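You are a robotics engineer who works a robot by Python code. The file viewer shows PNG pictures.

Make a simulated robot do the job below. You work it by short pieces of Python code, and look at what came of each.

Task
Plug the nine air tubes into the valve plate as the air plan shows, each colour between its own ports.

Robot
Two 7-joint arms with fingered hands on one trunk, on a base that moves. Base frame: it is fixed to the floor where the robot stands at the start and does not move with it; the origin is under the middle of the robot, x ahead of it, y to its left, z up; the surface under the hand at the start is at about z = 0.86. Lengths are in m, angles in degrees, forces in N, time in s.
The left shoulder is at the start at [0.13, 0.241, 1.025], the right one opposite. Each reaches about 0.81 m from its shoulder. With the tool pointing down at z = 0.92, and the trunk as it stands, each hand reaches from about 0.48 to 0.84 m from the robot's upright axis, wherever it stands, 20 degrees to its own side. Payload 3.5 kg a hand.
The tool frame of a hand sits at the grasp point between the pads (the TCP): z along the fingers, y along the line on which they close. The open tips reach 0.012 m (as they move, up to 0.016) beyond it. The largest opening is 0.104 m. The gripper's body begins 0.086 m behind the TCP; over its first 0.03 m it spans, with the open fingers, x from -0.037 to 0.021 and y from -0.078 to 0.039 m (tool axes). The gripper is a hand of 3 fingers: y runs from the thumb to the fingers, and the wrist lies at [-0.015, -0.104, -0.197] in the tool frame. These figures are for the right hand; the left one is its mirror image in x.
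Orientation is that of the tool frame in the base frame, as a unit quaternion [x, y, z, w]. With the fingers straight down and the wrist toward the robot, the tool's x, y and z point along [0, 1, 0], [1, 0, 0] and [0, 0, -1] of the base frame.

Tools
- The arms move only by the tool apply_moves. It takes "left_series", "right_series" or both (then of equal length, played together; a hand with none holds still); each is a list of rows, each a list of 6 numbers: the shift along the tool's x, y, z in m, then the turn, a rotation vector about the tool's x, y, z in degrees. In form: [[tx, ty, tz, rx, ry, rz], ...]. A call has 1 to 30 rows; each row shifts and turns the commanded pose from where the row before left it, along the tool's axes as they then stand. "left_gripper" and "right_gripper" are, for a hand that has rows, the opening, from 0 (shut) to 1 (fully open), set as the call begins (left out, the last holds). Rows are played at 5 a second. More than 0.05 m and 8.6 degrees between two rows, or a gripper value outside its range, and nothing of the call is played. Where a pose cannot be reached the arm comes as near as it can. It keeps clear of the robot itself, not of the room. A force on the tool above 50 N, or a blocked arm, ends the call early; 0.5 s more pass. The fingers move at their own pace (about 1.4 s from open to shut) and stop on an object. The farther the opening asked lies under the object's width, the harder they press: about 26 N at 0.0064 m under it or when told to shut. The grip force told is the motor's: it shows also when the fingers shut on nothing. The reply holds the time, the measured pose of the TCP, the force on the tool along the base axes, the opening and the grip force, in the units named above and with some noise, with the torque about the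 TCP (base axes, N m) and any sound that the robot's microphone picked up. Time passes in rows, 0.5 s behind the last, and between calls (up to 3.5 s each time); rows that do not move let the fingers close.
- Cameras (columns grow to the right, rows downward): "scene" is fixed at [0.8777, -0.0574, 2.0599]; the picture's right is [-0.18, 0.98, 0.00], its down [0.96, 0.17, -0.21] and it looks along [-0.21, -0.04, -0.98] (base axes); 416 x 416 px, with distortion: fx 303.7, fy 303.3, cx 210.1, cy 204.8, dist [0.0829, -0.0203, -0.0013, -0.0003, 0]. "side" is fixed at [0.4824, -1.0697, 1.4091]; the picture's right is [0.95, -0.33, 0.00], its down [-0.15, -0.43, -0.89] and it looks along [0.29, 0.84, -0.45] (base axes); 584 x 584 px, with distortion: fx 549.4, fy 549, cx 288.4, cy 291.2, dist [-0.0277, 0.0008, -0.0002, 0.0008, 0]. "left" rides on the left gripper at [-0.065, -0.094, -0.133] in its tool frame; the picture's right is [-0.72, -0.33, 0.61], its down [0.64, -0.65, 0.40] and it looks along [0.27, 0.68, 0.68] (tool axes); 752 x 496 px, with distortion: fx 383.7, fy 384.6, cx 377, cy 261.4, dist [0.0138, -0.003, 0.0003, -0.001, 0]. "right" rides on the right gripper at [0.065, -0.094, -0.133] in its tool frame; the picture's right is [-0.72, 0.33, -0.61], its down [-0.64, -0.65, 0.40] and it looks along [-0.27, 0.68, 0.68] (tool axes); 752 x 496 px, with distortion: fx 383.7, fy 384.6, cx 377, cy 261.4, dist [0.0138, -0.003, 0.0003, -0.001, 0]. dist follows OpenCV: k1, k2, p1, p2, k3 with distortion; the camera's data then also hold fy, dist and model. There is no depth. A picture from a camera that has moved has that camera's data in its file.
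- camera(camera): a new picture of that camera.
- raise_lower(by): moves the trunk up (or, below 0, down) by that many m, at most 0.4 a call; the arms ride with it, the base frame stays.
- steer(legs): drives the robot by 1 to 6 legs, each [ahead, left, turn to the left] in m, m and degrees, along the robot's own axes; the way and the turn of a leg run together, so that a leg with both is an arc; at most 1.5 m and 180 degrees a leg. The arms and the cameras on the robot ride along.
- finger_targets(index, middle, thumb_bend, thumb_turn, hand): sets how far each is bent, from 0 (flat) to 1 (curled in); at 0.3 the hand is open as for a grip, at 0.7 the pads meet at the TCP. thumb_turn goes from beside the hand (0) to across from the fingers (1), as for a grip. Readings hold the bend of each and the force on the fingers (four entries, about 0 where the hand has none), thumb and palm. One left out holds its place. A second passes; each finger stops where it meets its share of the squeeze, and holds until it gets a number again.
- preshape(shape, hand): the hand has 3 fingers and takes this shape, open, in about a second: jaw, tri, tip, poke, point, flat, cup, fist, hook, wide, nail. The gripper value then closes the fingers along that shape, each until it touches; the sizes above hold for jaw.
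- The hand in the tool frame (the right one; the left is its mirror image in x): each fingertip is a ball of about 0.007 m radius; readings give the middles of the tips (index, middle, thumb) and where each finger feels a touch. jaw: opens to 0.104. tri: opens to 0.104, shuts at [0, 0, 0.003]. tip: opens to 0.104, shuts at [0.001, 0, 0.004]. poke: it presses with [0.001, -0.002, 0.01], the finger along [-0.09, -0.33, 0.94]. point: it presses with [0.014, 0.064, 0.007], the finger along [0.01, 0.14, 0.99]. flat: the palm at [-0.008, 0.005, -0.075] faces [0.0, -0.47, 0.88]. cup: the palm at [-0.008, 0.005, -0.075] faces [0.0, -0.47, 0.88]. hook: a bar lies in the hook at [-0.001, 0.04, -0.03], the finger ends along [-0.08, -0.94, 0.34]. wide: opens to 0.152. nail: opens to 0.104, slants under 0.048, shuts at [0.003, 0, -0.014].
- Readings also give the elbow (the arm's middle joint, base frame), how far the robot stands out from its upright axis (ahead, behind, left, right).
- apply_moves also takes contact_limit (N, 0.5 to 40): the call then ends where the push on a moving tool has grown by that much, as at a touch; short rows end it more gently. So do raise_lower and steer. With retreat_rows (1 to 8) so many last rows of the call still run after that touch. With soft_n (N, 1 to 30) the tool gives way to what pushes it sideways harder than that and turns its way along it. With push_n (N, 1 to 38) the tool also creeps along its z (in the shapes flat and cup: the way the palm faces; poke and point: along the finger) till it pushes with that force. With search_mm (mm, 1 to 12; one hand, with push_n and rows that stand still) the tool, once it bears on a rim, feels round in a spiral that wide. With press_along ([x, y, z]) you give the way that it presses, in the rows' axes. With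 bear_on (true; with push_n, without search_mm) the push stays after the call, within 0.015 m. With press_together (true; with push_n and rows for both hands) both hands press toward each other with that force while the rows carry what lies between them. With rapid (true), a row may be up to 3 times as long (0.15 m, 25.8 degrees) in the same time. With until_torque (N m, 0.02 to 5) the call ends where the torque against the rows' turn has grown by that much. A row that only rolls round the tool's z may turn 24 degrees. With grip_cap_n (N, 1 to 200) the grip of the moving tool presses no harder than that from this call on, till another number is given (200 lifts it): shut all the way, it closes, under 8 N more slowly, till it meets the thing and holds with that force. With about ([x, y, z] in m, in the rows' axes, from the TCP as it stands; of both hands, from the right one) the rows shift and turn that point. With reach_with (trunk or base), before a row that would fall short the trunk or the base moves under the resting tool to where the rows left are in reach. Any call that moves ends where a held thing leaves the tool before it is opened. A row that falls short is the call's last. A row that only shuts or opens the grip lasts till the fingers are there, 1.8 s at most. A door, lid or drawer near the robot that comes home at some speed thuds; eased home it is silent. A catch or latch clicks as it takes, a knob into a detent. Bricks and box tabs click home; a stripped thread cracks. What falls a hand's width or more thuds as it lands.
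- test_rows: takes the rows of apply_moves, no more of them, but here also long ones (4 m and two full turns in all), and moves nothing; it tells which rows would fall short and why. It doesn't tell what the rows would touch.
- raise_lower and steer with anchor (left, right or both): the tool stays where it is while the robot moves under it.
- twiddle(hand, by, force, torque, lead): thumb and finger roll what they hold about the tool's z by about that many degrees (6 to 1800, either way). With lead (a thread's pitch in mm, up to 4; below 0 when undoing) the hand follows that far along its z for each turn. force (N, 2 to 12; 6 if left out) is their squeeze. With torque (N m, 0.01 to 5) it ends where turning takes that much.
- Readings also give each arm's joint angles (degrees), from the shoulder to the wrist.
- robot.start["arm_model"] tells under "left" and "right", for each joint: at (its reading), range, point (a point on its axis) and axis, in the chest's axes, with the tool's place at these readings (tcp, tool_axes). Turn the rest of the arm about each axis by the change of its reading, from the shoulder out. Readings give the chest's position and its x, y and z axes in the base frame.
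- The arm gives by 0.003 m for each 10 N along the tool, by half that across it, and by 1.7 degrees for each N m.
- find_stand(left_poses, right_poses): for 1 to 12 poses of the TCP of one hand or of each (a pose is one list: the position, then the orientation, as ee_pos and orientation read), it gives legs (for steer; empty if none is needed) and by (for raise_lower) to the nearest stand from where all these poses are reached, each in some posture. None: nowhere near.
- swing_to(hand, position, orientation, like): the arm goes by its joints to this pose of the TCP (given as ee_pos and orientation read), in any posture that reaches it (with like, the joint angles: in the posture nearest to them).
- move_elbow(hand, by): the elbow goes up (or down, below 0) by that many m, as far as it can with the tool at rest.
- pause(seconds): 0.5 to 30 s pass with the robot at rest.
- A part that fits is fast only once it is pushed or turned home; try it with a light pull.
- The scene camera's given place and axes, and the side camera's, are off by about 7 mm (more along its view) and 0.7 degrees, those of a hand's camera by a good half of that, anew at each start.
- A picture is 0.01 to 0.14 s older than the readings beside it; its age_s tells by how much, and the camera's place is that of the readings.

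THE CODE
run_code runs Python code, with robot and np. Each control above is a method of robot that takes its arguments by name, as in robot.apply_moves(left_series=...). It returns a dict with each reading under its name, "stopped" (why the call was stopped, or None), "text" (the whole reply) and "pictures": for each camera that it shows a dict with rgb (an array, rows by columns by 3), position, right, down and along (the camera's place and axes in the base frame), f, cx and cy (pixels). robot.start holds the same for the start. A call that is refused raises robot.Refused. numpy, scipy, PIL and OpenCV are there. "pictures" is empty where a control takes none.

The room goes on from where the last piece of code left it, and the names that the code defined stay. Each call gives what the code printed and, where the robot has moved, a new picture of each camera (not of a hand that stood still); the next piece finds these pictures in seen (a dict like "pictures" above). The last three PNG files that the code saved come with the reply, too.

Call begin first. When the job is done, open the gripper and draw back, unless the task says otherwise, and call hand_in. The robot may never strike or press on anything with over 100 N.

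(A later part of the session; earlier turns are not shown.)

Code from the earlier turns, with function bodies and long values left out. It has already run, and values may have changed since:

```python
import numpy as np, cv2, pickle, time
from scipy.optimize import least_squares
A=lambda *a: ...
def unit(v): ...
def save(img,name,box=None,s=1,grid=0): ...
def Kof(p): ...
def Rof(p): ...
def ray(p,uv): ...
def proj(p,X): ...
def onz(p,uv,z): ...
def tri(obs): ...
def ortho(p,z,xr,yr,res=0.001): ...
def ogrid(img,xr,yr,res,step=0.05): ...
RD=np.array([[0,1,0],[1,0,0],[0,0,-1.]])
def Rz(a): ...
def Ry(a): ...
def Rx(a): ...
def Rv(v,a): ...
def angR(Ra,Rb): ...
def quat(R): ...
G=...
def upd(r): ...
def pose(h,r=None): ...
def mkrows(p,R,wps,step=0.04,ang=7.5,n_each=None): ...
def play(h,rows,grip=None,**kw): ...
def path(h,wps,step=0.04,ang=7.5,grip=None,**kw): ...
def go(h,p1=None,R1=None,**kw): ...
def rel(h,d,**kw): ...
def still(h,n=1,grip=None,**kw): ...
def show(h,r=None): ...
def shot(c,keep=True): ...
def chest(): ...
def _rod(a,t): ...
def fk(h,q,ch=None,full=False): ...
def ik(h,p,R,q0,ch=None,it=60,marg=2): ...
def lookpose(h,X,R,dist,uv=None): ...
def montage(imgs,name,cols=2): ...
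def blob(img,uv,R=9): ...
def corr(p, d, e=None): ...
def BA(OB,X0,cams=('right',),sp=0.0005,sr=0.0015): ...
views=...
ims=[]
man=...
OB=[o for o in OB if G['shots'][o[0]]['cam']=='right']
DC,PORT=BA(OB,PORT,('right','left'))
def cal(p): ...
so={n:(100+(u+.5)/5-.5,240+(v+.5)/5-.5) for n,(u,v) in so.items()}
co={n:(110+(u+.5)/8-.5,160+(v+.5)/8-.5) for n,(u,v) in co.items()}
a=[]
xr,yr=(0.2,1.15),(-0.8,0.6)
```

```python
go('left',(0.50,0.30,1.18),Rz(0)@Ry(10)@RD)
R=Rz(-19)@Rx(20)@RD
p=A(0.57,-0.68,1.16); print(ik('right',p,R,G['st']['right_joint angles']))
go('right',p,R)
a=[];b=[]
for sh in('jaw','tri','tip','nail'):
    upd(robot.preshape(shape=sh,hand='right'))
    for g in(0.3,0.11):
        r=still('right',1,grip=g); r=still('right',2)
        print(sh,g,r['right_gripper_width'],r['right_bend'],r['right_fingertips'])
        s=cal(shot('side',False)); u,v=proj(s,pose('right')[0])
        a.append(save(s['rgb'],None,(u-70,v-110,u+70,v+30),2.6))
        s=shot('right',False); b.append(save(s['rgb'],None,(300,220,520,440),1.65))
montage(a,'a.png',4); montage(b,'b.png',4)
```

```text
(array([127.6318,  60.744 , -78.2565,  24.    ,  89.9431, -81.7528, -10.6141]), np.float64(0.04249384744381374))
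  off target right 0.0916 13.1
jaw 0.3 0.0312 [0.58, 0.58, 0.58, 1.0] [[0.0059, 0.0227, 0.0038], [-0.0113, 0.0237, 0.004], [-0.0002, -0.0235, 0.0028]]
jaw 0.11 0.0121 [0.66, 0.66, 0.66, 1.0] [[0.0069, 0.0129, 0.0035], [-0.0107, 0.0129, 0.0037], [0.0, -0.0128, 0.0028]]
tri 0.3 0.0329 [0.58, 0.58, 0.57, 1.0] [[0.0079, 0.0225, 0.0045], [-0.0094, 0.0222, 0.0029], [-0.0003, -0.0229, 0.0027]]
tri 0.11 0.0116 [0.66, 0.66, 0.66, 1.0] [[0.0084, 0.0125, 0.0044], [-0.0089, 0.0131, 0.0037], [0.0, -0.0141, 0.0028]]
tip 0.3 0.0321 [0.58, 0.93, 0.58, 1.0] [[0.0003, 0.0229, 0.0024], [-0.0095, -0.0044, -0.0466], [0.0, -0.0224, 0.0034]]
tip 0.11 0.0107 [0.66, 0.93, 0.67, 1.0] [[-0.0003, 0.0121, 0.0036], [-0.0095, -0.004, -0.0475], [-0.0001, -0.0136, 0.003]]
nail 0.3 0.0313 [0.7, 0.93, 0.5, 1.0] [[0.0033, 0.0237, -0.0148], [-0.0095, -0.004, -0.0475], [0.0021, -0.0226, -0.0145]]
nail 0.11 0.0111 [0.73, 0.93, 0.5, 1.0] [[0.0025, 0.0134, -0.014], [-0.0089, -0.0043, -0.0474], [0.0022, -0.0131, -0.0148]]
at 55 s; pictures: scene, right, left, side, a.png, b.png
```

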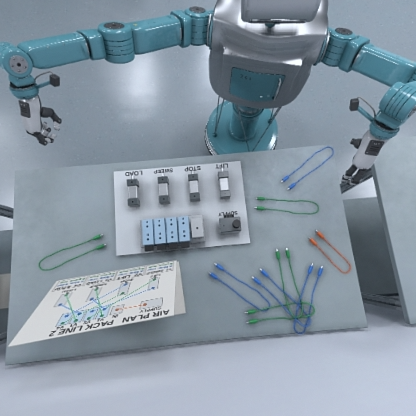

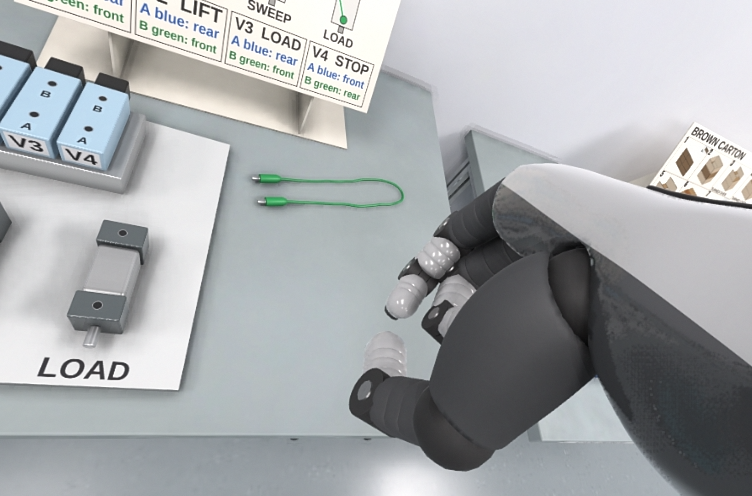

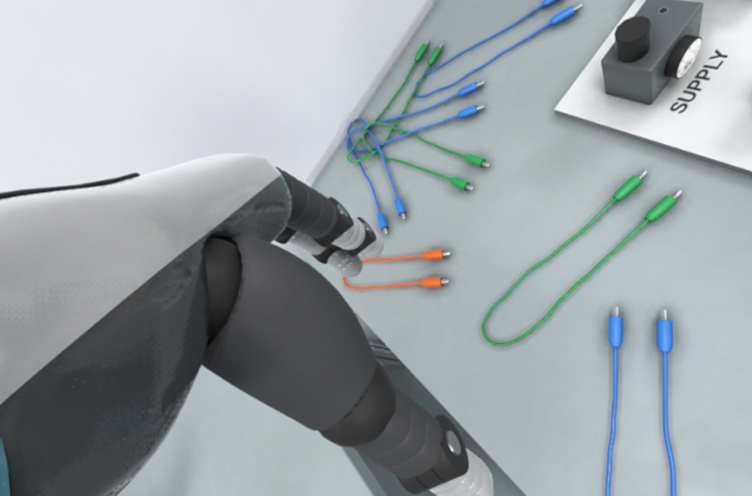

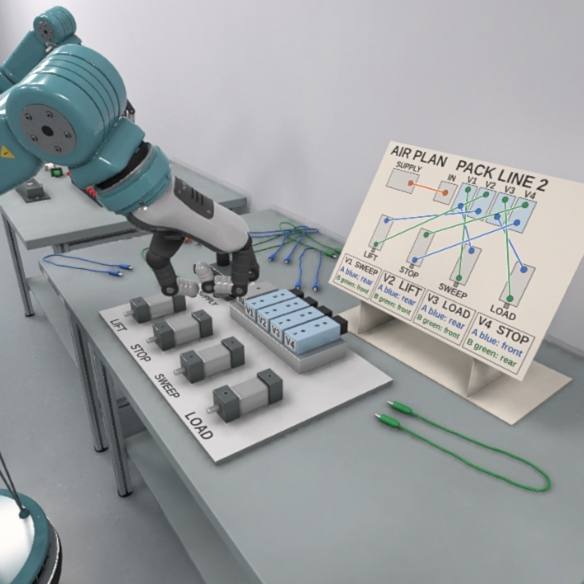

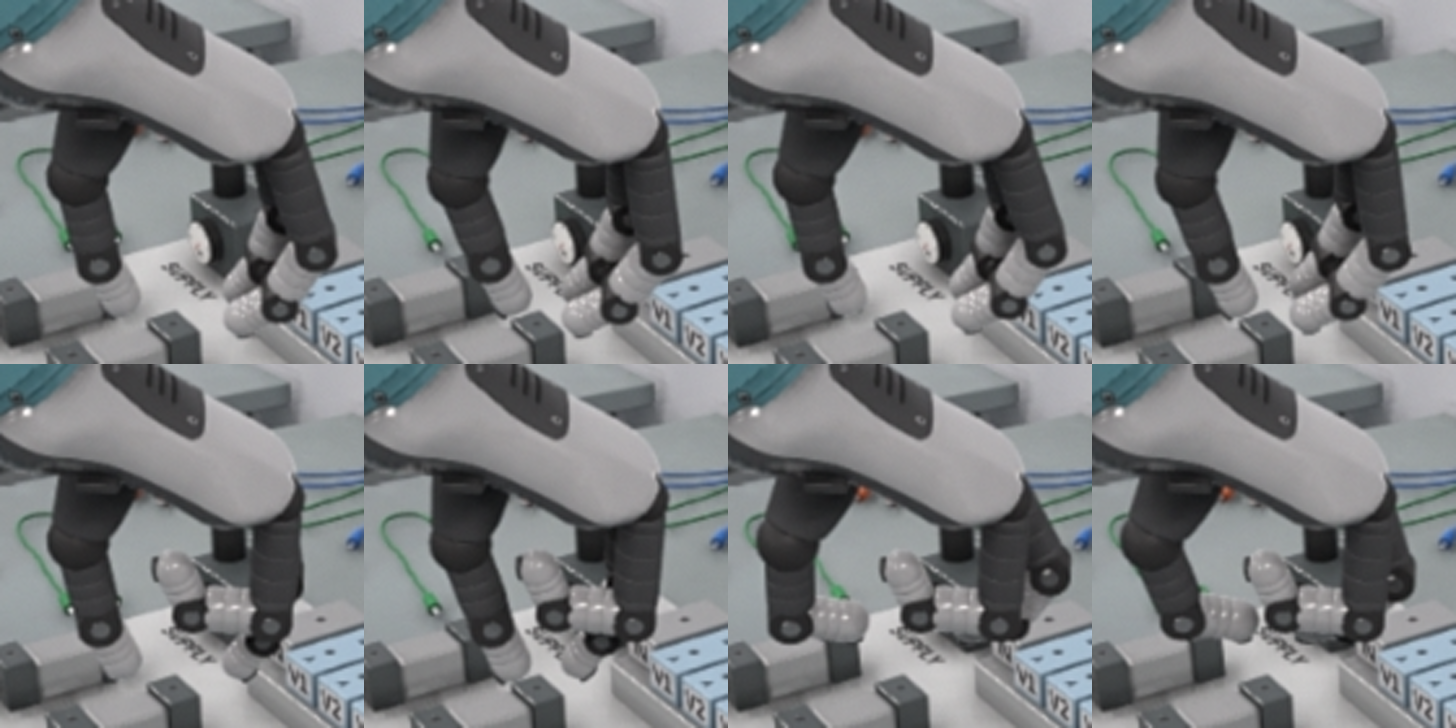

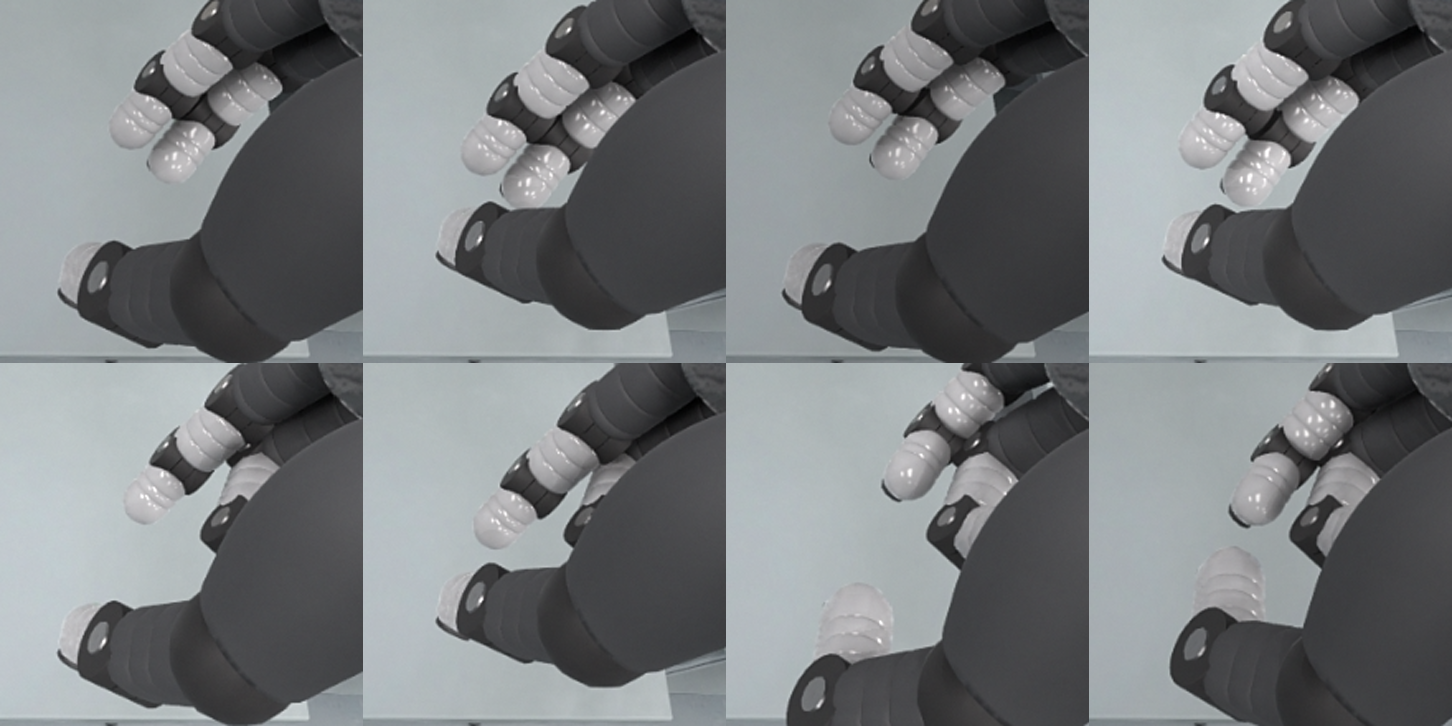

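```python
lib2=r'''
Z=A(0,0,1); TA=15.45; U=A(np.cos(np.radians(TA)),np.sin(np.radians(TA)),0); V=np.cross(Z,U)
def W(u,v,z=0): return u*U+v*V+z*Z
def UV(p): return A(p@U,p@V,p[2])
def hz(az): return A(np.cos(np.radians(az)),np.sin(np.radians(az)),0)
def azof(d): return float(np.degrees(np.arctan2(d[1],d[0])))
SG={'right':1,'left':-1}
def Rpick(h,az,th):
    d=hz(az); t=np.radians(th); z=-Z*np.cos(t)+d*np.sin(t); x=SG[h]*(d*np.cos(t)+Z*np.sin(t)); return np.stack([x,np.cross(z,x),z],1)
def Rins(h,az,al):
    f=hz(az); t=np.radians(al); z=f*np.cos(t)-Z*np.sin(t); x=-SG[h]*(f*np.sin(t)+Z*np.cos(t)); return np.stack([x,np.cross(z,x),z],1)
SEEDS=[[110,35,-70,70,80,-95,30],[60,30,-30,80,30,-50,0],[30,20,0,90,0,-20,60],[70,50,-60,80,90,-60,-60],[70,30,-60,80,60,-70,110],[40,40,-40,90,-60,30,60]]
def reach(h,p,R,ch=None,seeds=None,marg=4):
    best=None
    for s in ([G['st'][h+'_joint angles']] if seeds is None else [])+(seeds or SEEDS):
        q,e=ik(h,p,R,s,ch,marg=marg)
        if e<0.001: return q,e
        if best is None or e<best[1]: best=(q,e)
    return best
def chest_at(x,y,hd,trav):
    # trav: trunk travel above its lowest place
    pit=np.interp(trav,[0,0.125,0.225,0.4],[26,17.96,11.39,0]); xx=np.interp(trav,[0,0.125,0.225,0.4],[0.157,0.1087,0.0698,0.0])
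    return A(x,y,0)+Rz(hd)@A(xx,0,0.905+trav), Rz(hd)@Ry(pit)
'''
open('lib2.py','w').write(lib2); exec(lib2)
for trav in(0.125,0.225):
  ch=chest_at(0,0,0,trav)
  for loc in[(0.45,0.15),(0.575,0.1),(0.7,0.2)]:
    print(trav,loc,[(az,int(reach('left',A(*loc,0.865),Rpick('left',az,50),ch,SEEDS)[1]<0.001)) for az in range(-180,61,20)])
for trav in(0.125,0.225):
  ch=chest_at(0,0,0,trav)
  for h in('left','right'):
   for n in('LIFTf','V2B','V4B','LOADf'):
    print(trav,h,n,[az for az in range(-140,141,20) if reach(h,PORT[n]+A(0,0,0.02),Rins(h,az,50),ch,SEEDS)[1]<0.001])
```

```text
0.125 (0.45, 0.15) [(-180, 1), (-160, 1), (-140, 1), (-120, 1), (-100, 1), (-80, 0), (-60, 0), (-40, 0), (-20, 0), (0, 1), (20, 1), (40, 1), (60, 1)]
0.125 (0.575, 0.1) [(-180, 0), (-160, 1), (-140, 1), (-120, 1), (-100, 1), (-80, 1), (-60, 1), (-40, 1), (-20, 1), (0, 0), (20, 1), (40, 1), (60, 0)]
0.125 (0.7, 0.2) [(-180, 0), (-160, 0), (-140, 0), (-120, 1), (-100, 1), (-80, 1), (-60, 1), (-40, 1), (-20, 1), (0, 1), (20, 1), (40, 1), (60, 0)]
0.225 (0.45, 0.15) [(-180, 1), (-160, 1), (-140, 1), (-120, 1), (-100, 1), (-80, 1), (-60, 0), (-40, 0), (-20, 1), (0, 1), (20, 1), (40, 1), (60, 1)]
0.225 (0.575, 0.1) [(-180, 0), (-160, 0), (-140, 1), (-120, 1), (-100, 1), (-80, 1), (-60, 1), (-40, 1), (-20, 1), (0, 1), (20, 1), (40, 0), (60, 0)]
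0.225 (0.7, 0.2) [(-180, 0), (-160, 0), (-140, 0), (-120, 0), (-100, 1), (-80, 1), (-60, 1), (-40, 1), (-20, 1), (0, 1), (20, 1), (40, 0), (60, 0)]
0.125 left LIFTf [-100, -80, -60, -40, -20, 0, 20, 40, 60, 80]
0.125 left V2B []
0.125 left V4B []
0.125 left LOADf []
0.125 right LIFTf [-120, -100, -80, -60, -40, -20, 0, 20, 40, 60, 80, 100]
0.125 right V2B [-80, -60, -40, -20, 0]
0.125 right V4B [-80, -60, -40, -20]
0.125 right LOADf [-140, -120, -100, -80, -60, -40, -20, 0, 20, 40]
0.225 left LIFTf [-80, -60, -40, -20, 0, 20, 40, 60, 80]
0.225 left V2B []
0.225 left V4B []
0.225 left LOADf []
0.225 right LIFTf [-120, -100, -80, -60, -40, -20, 0, 20, 40, 60, 80, 100]
0.225 right V2B [-60, -40, -20]
0.225 right V4B [-60, -40]
0.225 right LOADf [-140, -120, -100, -80, -60, -40, -20, 0, 20]
at 55 s; pictures: none, as the robot has not moved
```

```python
sc=cal(G['scene0'])
for uv in[(15,171),(314,145),(366,327),(6,365)]: print('table',UV(onz(sc,uv,0.858)))
for uv in[(113.5,171),(240,160.5),(249.6,242.6),(116,255)]: print('plate',UV(onz(sc,uv,0.866)))
print({n:UV(p).round(3).tolist() for n,p in PORT.items()})
for v in(-0.2,-0.38,-0.55):
 for trav in(0.125,):
  b=W(0.08,v); ch=chest_at(b[0],b[1],TA,trav)
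  for h in('left','right'):
   for n in('LIFTf','V1B','V4B','LOADf'):
    print(v,trav,h,n,[az for az in range(-120,121,20) if reach(h,PORT[n]+A(0,0,0.02),Rins(h,az+TA,50),ch,SEEDS[:3])[1]<0.001])
# stand corners
sd=cal(G['side0'])
for n,a,b in[('TL',(390,141),(177,260)),('BL',(328.5,282),(0,0))][:0]: pass
print('card TL',tri([(sd,(390,140.5)),(sc,(174,319))]),'card BL',tri([(sd,(328.5,282)),(sc,(177,260.5))]),'card BR',tri([(sd,(521.5,380.5)),(sc,(56,280))]))
```

```text
table [ 0.3844 -1.0187  0.858 ]
table [0.38   0.1941 0.858 ]
table [1.0963 0.2625 0.858 ]
table [ 1.0945 -1.0182  0.858 ]
plate [ 0.4189 -0.6347  0.866 ]
plate [ 0.42  -0.119  0.866]
plate [ 0.7578 -0.1198  0.866 ]
plate [ 0.7562 -0.6354  0.866 ]
{'IN': [0.687, -0.318, 0.921], 'LIFTf': [0.481, -0.198, 0.9], 'LIFTr': [0.56, -0.198, 0.901], 'LOADf': [0.48, -0.558, 0.901], 'LOADr': [0.559, -0.558, 0.901], 'STOPf': [0.48, -0.318, 0.9], 'STOPr': [0.559, -0.318, 0.9], 'SUP': [0.687, -0.218, 0.921], 'SWEEPf': [0.48, -0.438, 0.9], 'SWEEPr': [0.559, -0.438, 0.9], 'V1A': [0.664, -0.368, 0.921], 'V1B': [0.712, -0.368, 0.921], 'V2A': [0.664, -0.413, 0.921], 'V2B': [0.712, -0.413, 0.921], 'V3A': [0.664, -0.458, 0.92], 'V3B': [0.712, -0.458, 0.921], 'V4A': [0.664, -0.503, 0.92], 'V4B': [0.712, -0.503, 0.921]}
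-0.2 0.125 left LIFTf [-100, -80, -60, -40, 40, 60, 80, 100]
-0.2 0.125 left V1B [-40, -20, 0, 20]
-0.2 0.125 left V4B []
-0.2 0.125 left LOADf []
-0.2 0.125 right LIFTf [-100, -80, -60, -40, 40, 60, 80, 100]
-0.2 0.125 right V1B [-120, -100, -80, -60, -40, -20, 0, 20, 40, 60]
-0.2 0.125 right V4B [-120, -100, -80, -60, -40, -20, 0, 20, 40]
-0.2 0.125 right LOADf [0, 20, 40, 60, 80, 100, 120]
-0.38 0.125 left LIFTf [-100, -80, -60, -40, 100, 120]
-0.38 0.125 left V1B [-60, -40, -20, 0, 20, 40, 60, 80, 100]
-0.38 0.125 left V4B [-60, -40, -20, 0, 20, 40]
-0.38 0.125 left LOADf [-100, -80, -60, -40, -20, 0, 20]
-0.38 0.125 right LIFTf [-20, 0, 20, 40, 60, 80, 100]
-0.38 0.125 right V1B [-80, -60, -40, -20, 0, 20, 40, 60]
-0.38 0.125 right V4B [-120, -100, -80, -60, -40, -20, 0, 20, 40, 60]
-0.38 0.125 right LOADf [-120, -100, 40, 60, 80, 100]
-0.55 0.125 left LIFTf [-120, -100, -80, -60, -40, -20, 0]
-0.55 0.125 left V1B [-60, -40, -20, 0, 20, 40, 60, 80, 100, 120]
-0.55 0.125 left V4B [-60, -40, -20, 0, 20, 40, 60, 80, 100]
-0.55 0.125 left LOADf [-100, -80, -60, -40, 40, 60, 80, 100]
-0.55 0.125 right LIFTf []
-0.55 0.125 right V1B [-20, 0, 20, 40]
-0.55 0.125 right V4B [-80, -60, -40, -20, 0, 20, 40, 60]
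-0.55 0.125 right LOADf [-100, -80, -60, -40, 40, 60, 80, 100]
card TL (array([ 1.0262, -0.1189,  1.1942]), [4.5, 4.5]) card BL (array([ 0.8795, -0.171 ,  0.9346]), [0.4, 0.4]) card BR (array([ 1.0153, -0.5711,  0.938 ]), [0.3, 0.3])
at 55 s; pictures: none, as the robot has not moved
```

```python
lib3=r'''
def basep():
    x,y,t=G['st']['robot x, y, heading']; return A(x,y,0),t
def B(x,y,z):
    b,t=basep(); return b+Rz(t)@A(x,y,z)
def parkpose(h,z=1.15):
    b,t=basep(); return B(0.48,-SG[h]*0.33,z),Rz(t)@Ry(15)@RD
def drive(u,v,hd=TA,**kw):
    b,t=basep(); legs=[]
    if abs(hd-t)>1.0: legs.append([0,0,float(hd-t)]); t=hd
    d=Rz(-t)@(W(u,v)-b); legs.append([float(d[0]),float(d[1]),0])
    r=upd(robot.steer(legs=legs,**kw)); b,t=basep(); print('base',UV(b)[:2],t); return r
def trunk(trav,**kw):
    cur=-G['st']['trunk travel left (down, up)'][0]
    if abs(trav-cur)>0.008: return upd(robot.raise_lower(by=float(trav-cur),**kw))
def test(h,wps,step=0.04,ang=7.5):
    p,R=pose(h); rows=mkrows(p,R,wps,step,ang)
    if len(rows)>30: rows=mkrows(p,R,wps,0.5,90)
    return robot.test_rows(**{h+'_series':rows})['text']
def portcheck(s,verbose=True):
    c=cal(s); out={}
    for n,X in PORT.items():
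        if (X-c['position'])@c['along']<0.05: continue
        uv=proj(c,X); b=blob(s['rgb'],uv,10) if (0<uv[0]<752 and 0<uv[1]<496) else None
        if b is not None and np.linalg.norm(b-uv)<6: out[n]=((onz(c,b,X[2])-X)[:2]*1000).round(1).tolist()
    if verbose: print('port err mm',out)
    return out
'''
open('lib3.py','w').write(lib3); exec(lib3)
upd(robot.preshape(shape='tip',hand='right')); upd(robot.preshape(shape='tip',hand='left'))
go('right',*parkpose('right'))
drive(0.04,-0.2)
print(G['last']['text'])
print(test('left',[(A(0.577,0.10,0.95),Rpick('left',-85,50)),(A(0.577,0.10,0.865),Rpick('left',-85,50))]))
for h in('left','right'): portcheck(shot(h))
```

```text
base [ 0.0381 -0.1969] 16.0
time: 62.3
left_ee_pos: [0.4914, 0.2462, 1.1823]
left_orientation: [0.601, 0.794, -0.07, -0.052]
left_force: [-0.5, -0.9, 0.3]
left_wrist_torque: [-0.03, 0.0, -0.03]
left_gripper_width: 0.1038
left_finger_force: 0.0
left_shape: tip
left_bend: [0.3, 0.93, 0.3, 0.97]
left_finger forces: [0.0, 0.0, 0.1, 0.0, 0.0, 0.0]
left_fingertips: [[-0.001, 0.058, 0.0014], [0.0094, -0.0038, -0.0471], [0.0, -0.0605, 0.0023]]
left_joint angles: [131.4, 54.3, -80.5, 93.8, 92.9, -102.0, 40.0]
left_elbow: [0.2106, 0.3428, 1.2356]
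right_ee_pos: [0.6447, -0.3671, 1.1469]
right_orientation: [0.599, 0.791, -0.102, -0.079]
right_force: [-0.6, 0.6, 0.1]
right_wrist_torque: [0.0, -0.02, -0.02]
right_gripper_width: 0.1042
right_finger_force: 0.0
right_shape: tip
right_bend: [0.3, 0.93, 0.33, 0.97]
right_finger forces: [0.0, 0.1, 0.0, 0.0, 0.1, 0.1]
right_fingertips: [[-0.0002, 0.059, 0.0022], [-0.0089, -0.0043, -0.0474], [0.0, -0.0603, 0.0024]]
right_joint angles: [133.2, 60.5, -87.5, 97.1, 96.4, -100.5, 37.3]
right_elbow: [0.4479, -0.585, 1.2251]
trunk travel left (down, up): [-0.231, 0.523]
robot x, y, heading: [0.0892, -0.1796, 16.0]
stands out: [0.566, 0.24, 0.537, 0.555]
chest position: [0.1562, -0.1603, 1.1376]
chest axes: [[0.9446, 0.2676, -0.1898], [-0.2725, 0.9622, 0.0005], [0.1828, 0.0513, 0.9818]]
every row is in reach
left fingertips at the last pose, as now bent (base frame): [[0.635, 0.103, 0.864], [0.57, 0.141, 0.888], [0.517, 0.093, 0.863]]
port err mm {'SUP': [-1.7, -0.4]}
port err mm {'IN': [-0.1, -1.3], 'LOADf': [-0.6, -1.4], 'LOADr': [-0.4, -1.5], 'STOPr': [-0.3, -1.1], 'SWEEPf': [-0.4, -1.1], 'SWEEPr': [-0.4, -1.2], 'V1A': [-0.2, -1.2], 'V1B': [-0.1, -1.4], 'V2A': [-0.2, -1.3], 'V2B': [-0.2, -1.3], 'V3A': [-0.3, -1.4], 'V3B': [-0.2, -1.4], 'V4A': [-0.4, -1.3], 'V4B': [-0.3, -1.4]}
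at 62 s; pictures: scene, right, left, side
```

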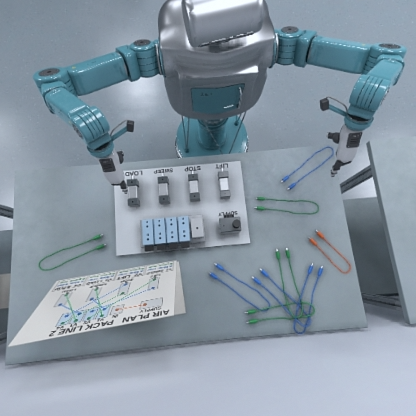

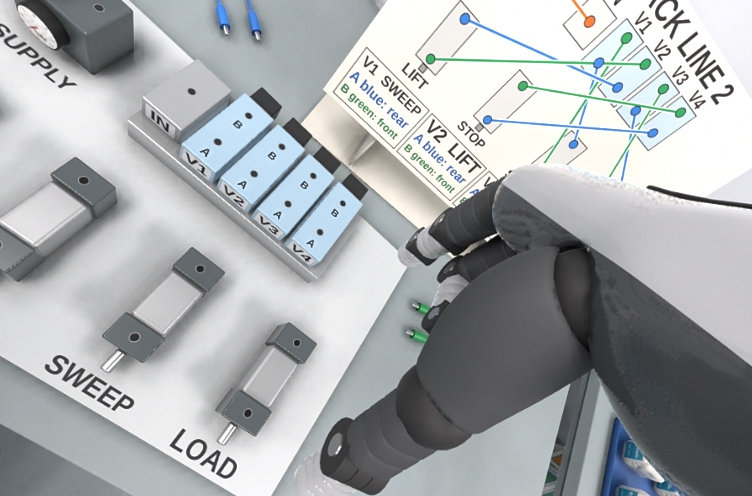

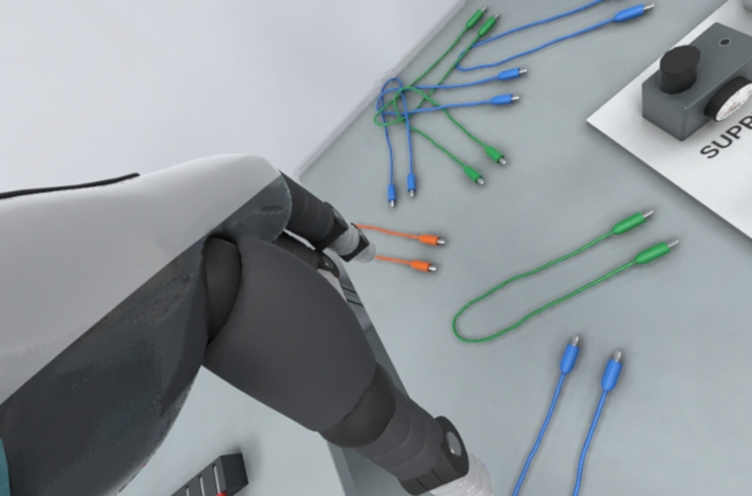

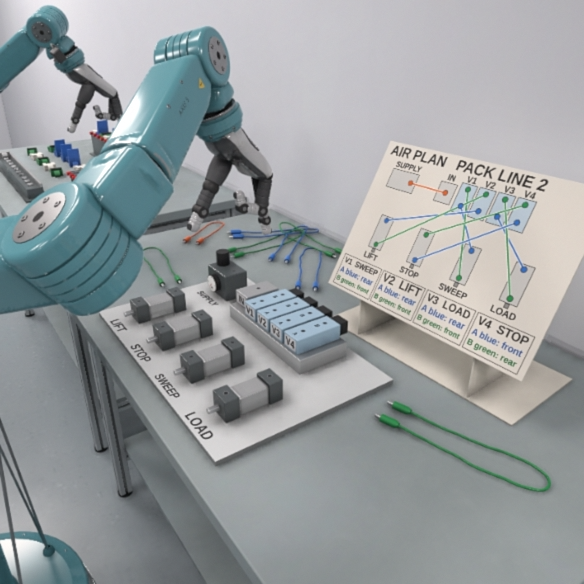

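```python
R=Rpick('left',-85,50)
go('left',A(0.577,0.13,1.0),R,grip=0.27); still('left',2); s1=shot('left')
go('left',A(0.577,0.115,0.92),R); still('left',2); s2=shot('left'); show('left')
print(G['st']['left_fingertips'],G['st']['left_elbow'])
a=[]
for s in(s1,s2):
    xr,yr=(0.55,0.64),(0.06,0.16)
    a.append(ogrid(ortho(cal(s),0.866,xr,yr,0.00015),xr,yr,0.00015,0.01))
montage(a,'a.png')
```

```text
left t 66.4 p [0.5756, 0.1115, 0.9196] F [1.7, 0.4, 0.2] T [0.02, 0.01, -0.01] w 0.0257 ff [0.1, 0.0, 0.1, 0.1, 0.0, 0.0] q [80.0, 61.4, -80.0, 103.8, 104.7, -28.0, 32.1]
[[-0.0001, 0.0198, 0.0045], [0.0103, -0.0036, -0.0469], [0.0002, -0.0225, 0.0031]] [0.1947, 0.3632, 1.0691]
at 66 s; pictures: scene, left, side, a.png
```

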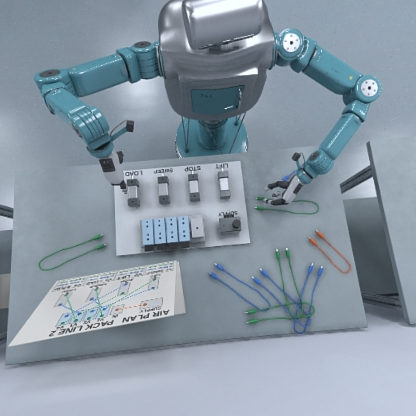

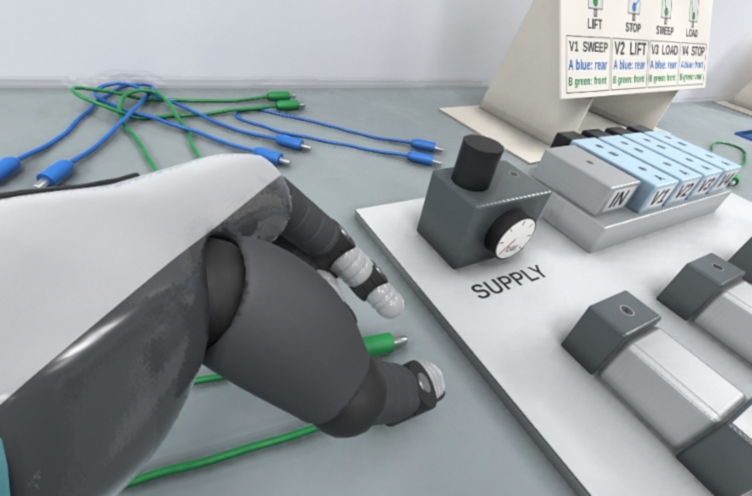

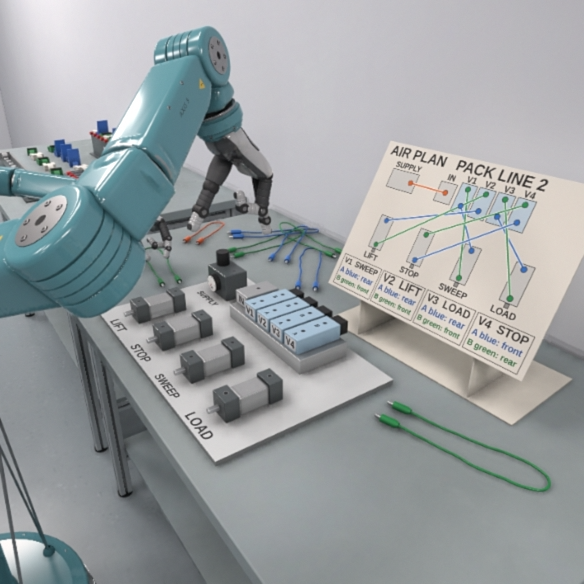

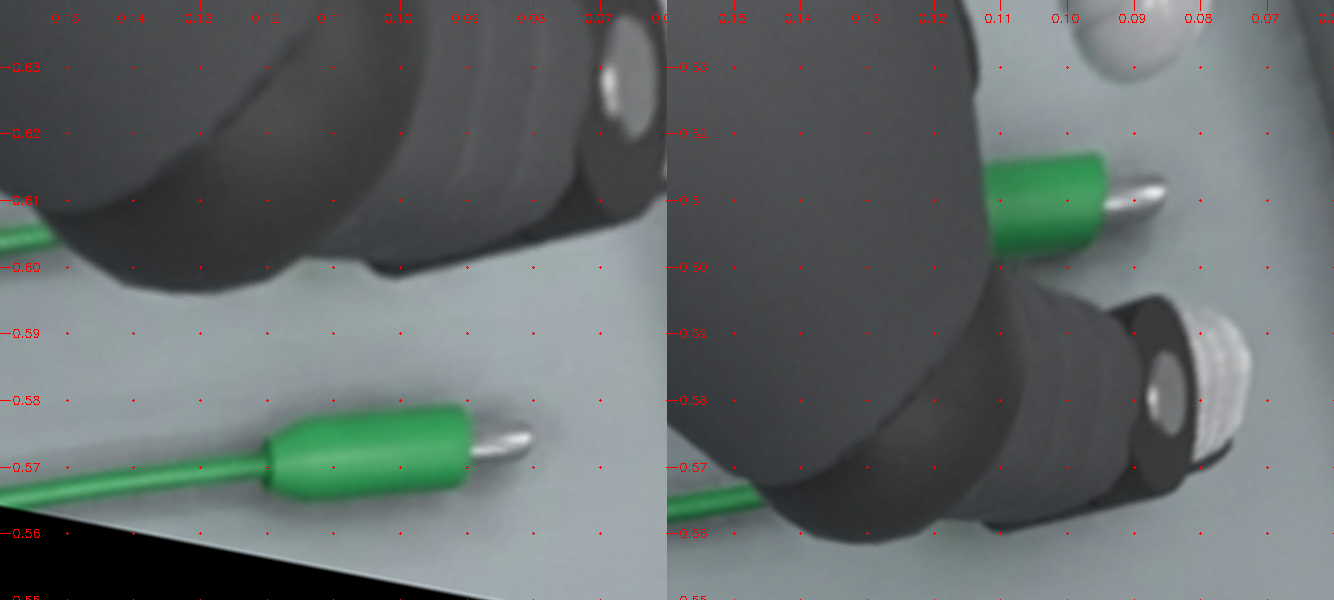

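```python
lib4=r'''
if 'PL' not in globals(): PL=dict(R=0.006,L1=0.025,L2=0.030,r2=0.003,rt=0.0018,pin=0.011)
def chroma(img,col):
    f=img.astype(np.float32); r,g,b=f[...,0],f[...,1],f[...,2]; s=(r+g+b)/3+40
    c={'green':g-(r+b)/2-np.maximum(b-g,0),'blue':b-r*0.6-g*0.4,'orange':r-b*0.6-g*0.4}[col]
    return c/s
THR={'green':0.26,'blue':0.36,'orange':0.36}
def rays(p,uv):
    n=cv2.undistortPoints(np.asarray(uv,float).reshape(-1,1,2),Kof(p),np.array(p['dist'],float))[:,0]
    d=np.c_[n,np.ones(len(n))]@Rof(p).T; return d/np.linalg.norm(d,axis=1)[:,None]
def edgepts(p,col,X,rad=0.03,thr=None):
    uv=proj(p,X); dist=(X-p['position'])@p['along']
    if dist<0.03: return None
    r=int(rad/dist*p['f']*1.3)+3; H,Wd=p['rgb'].shape[:2]
    x0,y0=max(0,int(uv[0])-r),max(0,int(uv[1])-r); x1,y1=min(Wd,int(uv[0])+r),min(H,int(uv[1])+r)
    if x1-x0<5 or y1-y0<5: return None
    c=chroma(p['rgb'][y0:y1,x0:x1],col); k=4 if r>25 else 8
    c=cv2.resize(c,None,fx=k,fy=k,interpolation=cv2.INTER_CUBIC)
    t=thr or max(0.15,0.5*np.percentile(c[c>0.15],75) if (c>0.15).sum()>20 else 1)
    cs,_=cv2.findContours((c>t).astype(np.uint8),cv2.RETR_EXTERNAL,cv2.CHAIN_APPROX_NONE)
    cs=[q[:,0] for q in cs if len(q)>6*k]
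    if not cs: return None
    P=np.concatenate(cs); P=P[(P[:,0]>1)&(P[:,1]>1)&(P[:,0]<c.shape[1]-2)&(P[:,1]<c.shape[0]-2)][::3]
    return (P+0.5)/k-0.5+[x0,y0]
def sdf2(s,r,pl):
    # s along the axis from the front face (body at s<0)
    R,L1,L2,r2,rt=pl['R'],pl['L1'],pl['L2'],pl['r2'],pl['rt']
    def box(a,b): return np.hypot(np.maximum(a,0),np.maximum(b,0))+np.minimum(np.maximum(a,b),0)
    sl=(R-r2)/(L2-L1); side=np.maximum(r-R,(r-(R+(s+L1)*sl))/np.hypot(1,sl))
    return np.minimum(box(side,np.maximum(s,-L2-s)),box(r-rt,s+L1))
def raydist(o,D,F,d,pl):
    c=F-d*0.015; t0=(D@(c-o))[:,None]+np.linspace(-0.026,0.026,53)[None]
    Pp=o+D[:,None]*t0[...,None]-F; s=Pp@d; r=np.sqrt(np.maximum((Pp**2).sum(-1)-s*s,1e-12))
    v=sdf2(s,r,pl); i=v.argmin(1); n=np.arange(len(D))
    t1=t0[n,i][:,None]+np.linspace(-0.001,0.001,11)[None]
    Pp=o+D[:,None]*t1[...,None]-F; s=Pp@d; r=np.sqrt(np.maximum((Pp**2).sum(-1)-s*s,1e-12))
    v=sdf2(s,r,pl); i=v.argmin(1); return v[n,i],s[n,i]
def fitplug(views,col,F0,d0,zfix=None,flat=True,free=(),prior=None,pins=None,scales=(0.004,0.0015,0.0006),verbose=True):
    F0=np.asarray(F0,float); d0=unit(d0); e1=unit(np.cross(d0,Z if abs(d0[2])<0.9 else U)); e2=np.cross(d0,e1)
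    E=[]
    for p in views:
        uv=edgepts(p,col,F0-d0*0.014)
        if uv is not None and len(uv)>5: E.append((p,rays(p,uv),np.linalg.norm(F0-p['position'])/p['f']))
    if not E: print('plug not seen'); return None
    def un(x):
        pl=dict(PL)
        for k,n in enumerate(free): pl[n]=PL[n]+x[5+k]
        return F0+x[:3],unit(d0+(e1*x[3]+e2*x[4])/0.03),pl
    x=np.zeros(5+len(free))
    for sc_ in scales:
        F,d,pl=un(x); sel=[]
        for p,D,mmpx in E:
            v,s=raydist(p['position'],D,F,d,pl); m=(np.abs(v)<max(3*sc_,1.5*mmpx))&(s>-0.040); sel.append(D[m])
        def f(x):
            F,d,pl=un(x); r=[]
            for (p,_,mmpx),D in zip(E,sel):
                if len(D)==0: continue
                v,s=raydist(p['position'],D,F,d,pl); k=max(sc_,0.5*mmpx)
                v=v/k; v=np.where(v>0,np.sqrt(2*np.log1p(v*v/2)),-np.sqrt(0.5*np.log1p(2*v*v))); r.append(v*k/max(mmpx,0.0005))
            if zfix is not None: r.append([(F[2]-zfix)/0.00005])
            if flat: r.append([d[2]/0.002])
            if prior is not None: r.append(prior(F,d))
            if pins is not None:
                for p,uv in pins: r.append((proj(p,F+d*PL['pin'])-uv)*4)
            r.append(x[:5]/0.01)
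            return np.concatenate(r)
        x=least_squares(f,x,x_scale=0.001,diff_step=None,max_nfev=25).x
    F,d,pl=un(x); q=[]
    for p,D,mmpx in E:
        v,s=raydist(p['position'],D,F,d,pl); m=(np.abs(v)<max(0.001,mmpx))&(s>-0.032); q.append((int(m.sum()),round(float(np.sqrt((v[m]**2).mean()))*1000,2) if m.any() else None))
    if verbose: print('fit F',F,'az %.1f el %.1f'%(azof(d),np.degrees(np.arcsin(d[2]))),q,{n:round(pl[n],4) for n in free})
    return F,d
def drawplug(p,F,d,half=0.04,size=360,marks=()):
    uv=proj(p,F-d*0.01); dist=(F-p['position'])@p['along']; r=max(10,int(half/max(dist,0.05)*p['f'])); k=size/(2*r)
    x0,y0=int(uv[0])-r,int(uv[1])-r
    M=np.array([[k,0,-(x0-0.5)*k-0.5],[0,k,-(y0-0.5)*k-0.5]]); im=cv2.warpAffine(p['rgb'],M,(size,size),flags=cv2.INTER_CUBIC)
    T=lambda X:(np.atleast_2d(proj(p,X))@M[:,:2].T+M[:,2])
    n=unit(np.cross(d,F-p['position'])); b=np.cross(d,n)
    prof=[(PL['pin'],0),(PL['pin']-0.0015,0.002),(0,0.002),(0,PL['R']),(-PL['L1'],PL['R']),(-PL['L2'],PL['r2'])]
    pts=[F+d*s+n*rr for s,rr in prof]+[F+d*s-n*rr for s,rr in prof[::-1]]
    for q in T(np.array(pts)): cv2.circle(im,(int(round(q[0])),int(round(q[1]))),2,(255,0,0),-1)
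    for X in marks:
        q=T(np.array(X))[0]; cv2.drawMarker(im,(int(round(q[0])),int(round(q[1]))),(255,255,0),cv2.MARKER_CROSS,9,1)
    return im
'''
open('lib4.py','w').write(lib4); exec(lib4)
vs=[cal(G['shots'][9]),cal(G['shots'][12]),cal(s1),cal(G['side0'])]
t=time.time()
F,d=fitplug(vs,'green',A(0.577,0.089,0.863),hz(-85),flat=False,free=('R','L1','L2','r2','rt'))
print(time.time()-t)
F2,d2=fitplug([cal(G['shots'][9]),cal(G['shots'][12]),cal(s2),cal(G['side0'])],'green',A(0.616,0.092,0.863),hz(-85),flat=False,free=('R',))
vb=[cal(G['shots'][i]) for i in(1,5,9,12)]
F3,d3=fitplug(vb,'blue',A(0.868,-0.033,0.863),hz(-112),flat=False,free=('R','L1','L2'))
montage([drawplug(p,F,d,0.03) for p in vs]+[drawplug(p,F3,d3,0.03) for p in vb],'a.png',4)
```

```text
fit F [0.5796 0.0855 0.8477] az -83.3 el -4.4 [(66, 0.41), (32, 0.89), (135, 0.21), (12, 1.21)] {'R': np.float64(0.0063), 'L1': np.float64(0.0242), 'L2': np.float64(0.0327), 'r2': np.float64(0.004), 'rt': np.float64(0.002)}
2.560173273086548
fit F [0.6183 0.0922 0.8539] az -85.2 el -2.3 [(71, 0.42), (57, 0.9), (92, 0.23), (33, 0.87)] {'R': np.float64(0.0061)}
fit F [ 0.867  -0.027   0.8586] az -115.7 el 3.2 [(76, 0.34), (62, 0.61), (83, 0.56), (85, 0.68)] {'R': np.float64(0.0065), 'L1': np.float64(0.023), 'L2': np.float64(0.032)}
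at 66 s; pictures: a.png
```

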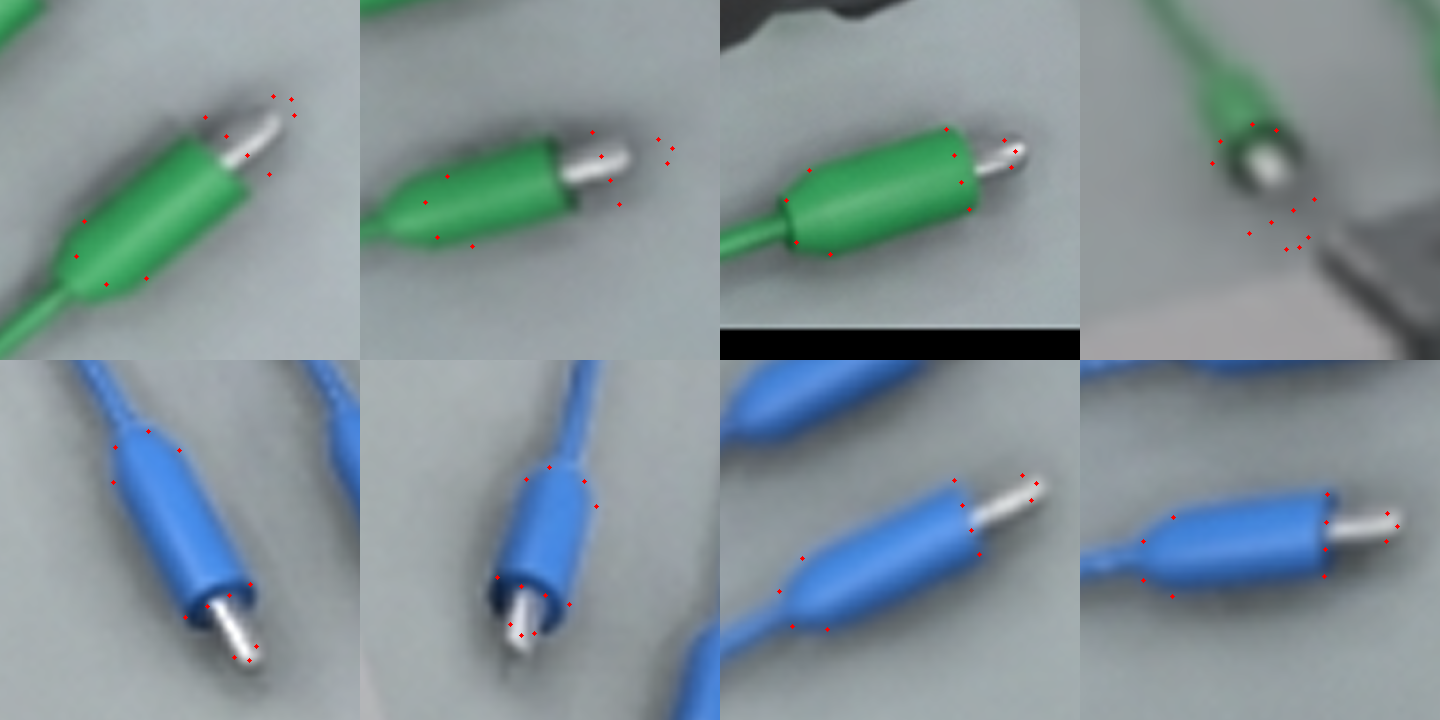

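```python
PL.update(R=0.006,L1=0.024,L2=0.032,r2=0.0035,rt=0.0018,pin=0.012)
F,d=fitplug(vs[:3],'green',A(0.5785,0.087,0.858),hz(-85),flat=True,free=('R','L1','L2','r2','rt'),scales=(0.0015,0.0006))
F2,d2=fitplug([cal(G['shots'][9]),cal(G['shots'][12]),cal(s2)],'green',A(0.618,0.091,0.858),hz(-85),flat=True,free=('R',),scales=(0.0015,0.0006))
montage([drawplug(p,F,d,0.03) for p in vs]+[drawplug(p,F2,d2,0.03) for p in (vs[0],vs[1],cal(s2),vs[3])],'a.png',4)
# touch the table in the free patch
R=Rpick('left',-85,50)
go('left',A(0.525,0.11,0.92),R); go('left',A(0.525,0.11,0.875),R); still('left',2); show('left')
r=rel('left',(0,0,-0.022),step=0.002,contact_limit=2.0); show('left'); print(r['text'][:1500])
p,R=pose('left'); print([p+R@A(t) for t in r['left_fingertips']])
```

```text
fit F [0.5792 0.0856 0.8489] az -84.4 el 0.0 [(66, 0.4), (30, 0.86), (132, 0.21)] {'R': np.float64(0.0063), 'L1': np.float64(0.0237), 'L2': np.float64(0.0327), 'r2': np.float64(0.0041), 'rt': np.float64(0.0019)}
fit F [0.6186 0.0918 0.8538] az -85.4 el 0.0 [(71, 0.35), (61, 0.79), (92, 0.17)] {'R': np.float64(0.0061)}
left t 68.8 p [0.5263, 0.1098, 0.8745] F [0.3, -0.9, 0.3] T [0.0, -0.02, 0.01] w 0.0257 ff [0.0, 0.0, 0.1, 0.0, 0.0, 0.1] q [74.2, 67.7, -84.2, 111.7, 100.3, -19.9, 31.9]
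STOPPED: stopped in row 10 (left hand): the force on the tool changed by as much as was asked; the commanded pose now lies on the row's line, as far along as the tool got
left t 71.3 p [0.5245, 0.109, 0.8609] F [-0.6, 0.1, 0.8] T [-0.03, 0.01, -0.01] w 0.0302 ff [0.0, 0.1, 0.0, 0.0, 0.7, 0.0] q [72.1, 66.9, -83.8, 110.3, 101.6, -18.8, 29.0]
time: 71.3
left_ee_pos: [0.5245, 0.109, 0.8609]
left_orientation: [0.611, 0.671, -0.284, 0.309]
left_force: [-0.6, 0.1, 0.8]
left_wrist_torque: [-0.03, 0.01, -0.01]
left_gripper_width: 0.0302
left_finger_force: 0.1
left_shape: tip
left_bend: [0.59, 0.93, 0.59, 1.0]
left_finger forces: [0.0, 0.1, 0.0, 0.0, 0.7, 0.0]
left_fingertips: [[0.0011, 0.0204, 0.0025], [0.0103, -0.0036, -0.0469], [0.0002, -0.0225, 0.0031]]
left_touch: [-, -, [0.0053, -0.0239, 0.011]]
left_joint angles: [72.1, 66.9, -83.8, 110.3, 101.6, -18.8, 29.0]
left_elbow: [0.1637, 0.3663, 1.0584]
right_ee_pos: [0.6446, -0.3671, 1.1472]
right_orientation: [0.598, 0.791, -0.102, -0.078]
right_force: [-0.1, -0.1, -0.6]
right_wrist_torque: [0.01, 0.0, -0.01]
right_gripper_width: 0.1042
right_finger_force: 0.0
right_shape: tip
right_bend: [0.3, 0.93, 0.33, 0.97]
right_finger forces: [0.0, 0.0, 0.1, 0.1, 0.1, 0.0]
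right_fingertips: [[-0.0002, 0.059, 0.0022], [-0.0089, -0.0043, -0.0474], [0.0, -0.0603, 0.0024]]
right_joint angles: [134.2, 60.3, -87.6, 96.7, 96.8, -101.0, 37.2]
right_elbow: [0.4501, -0.5852, 1.2252]
left joints allow a turn about the tool's z of: [0.0, 0.0]
trunk travel left (down, up): [-0.226, 0.528]
robot x, y, heading: [0.0895, -0.1801, 16.0]
stands out: [0.553, 0.24, 0.573, 0.554]
chest position: [0.1587, -0.1612, 1.1311]
chest axes: [[0.9438, 0.2674, -0.1944], [-0.2726, 0.9621, 0.0], [0.187, 0.053, 0.9809]]
stopped in row 10 (left hand): the force on the tool changed by as much as was asked; the comm
[array([0.5449, 0.1097, 0.8584]), array([0.5171, 0.1509, 0.8834]), array([0.5023, 0.1047, 0.8588])]
at 71 s; pictures: scene, left, side, a.png
```

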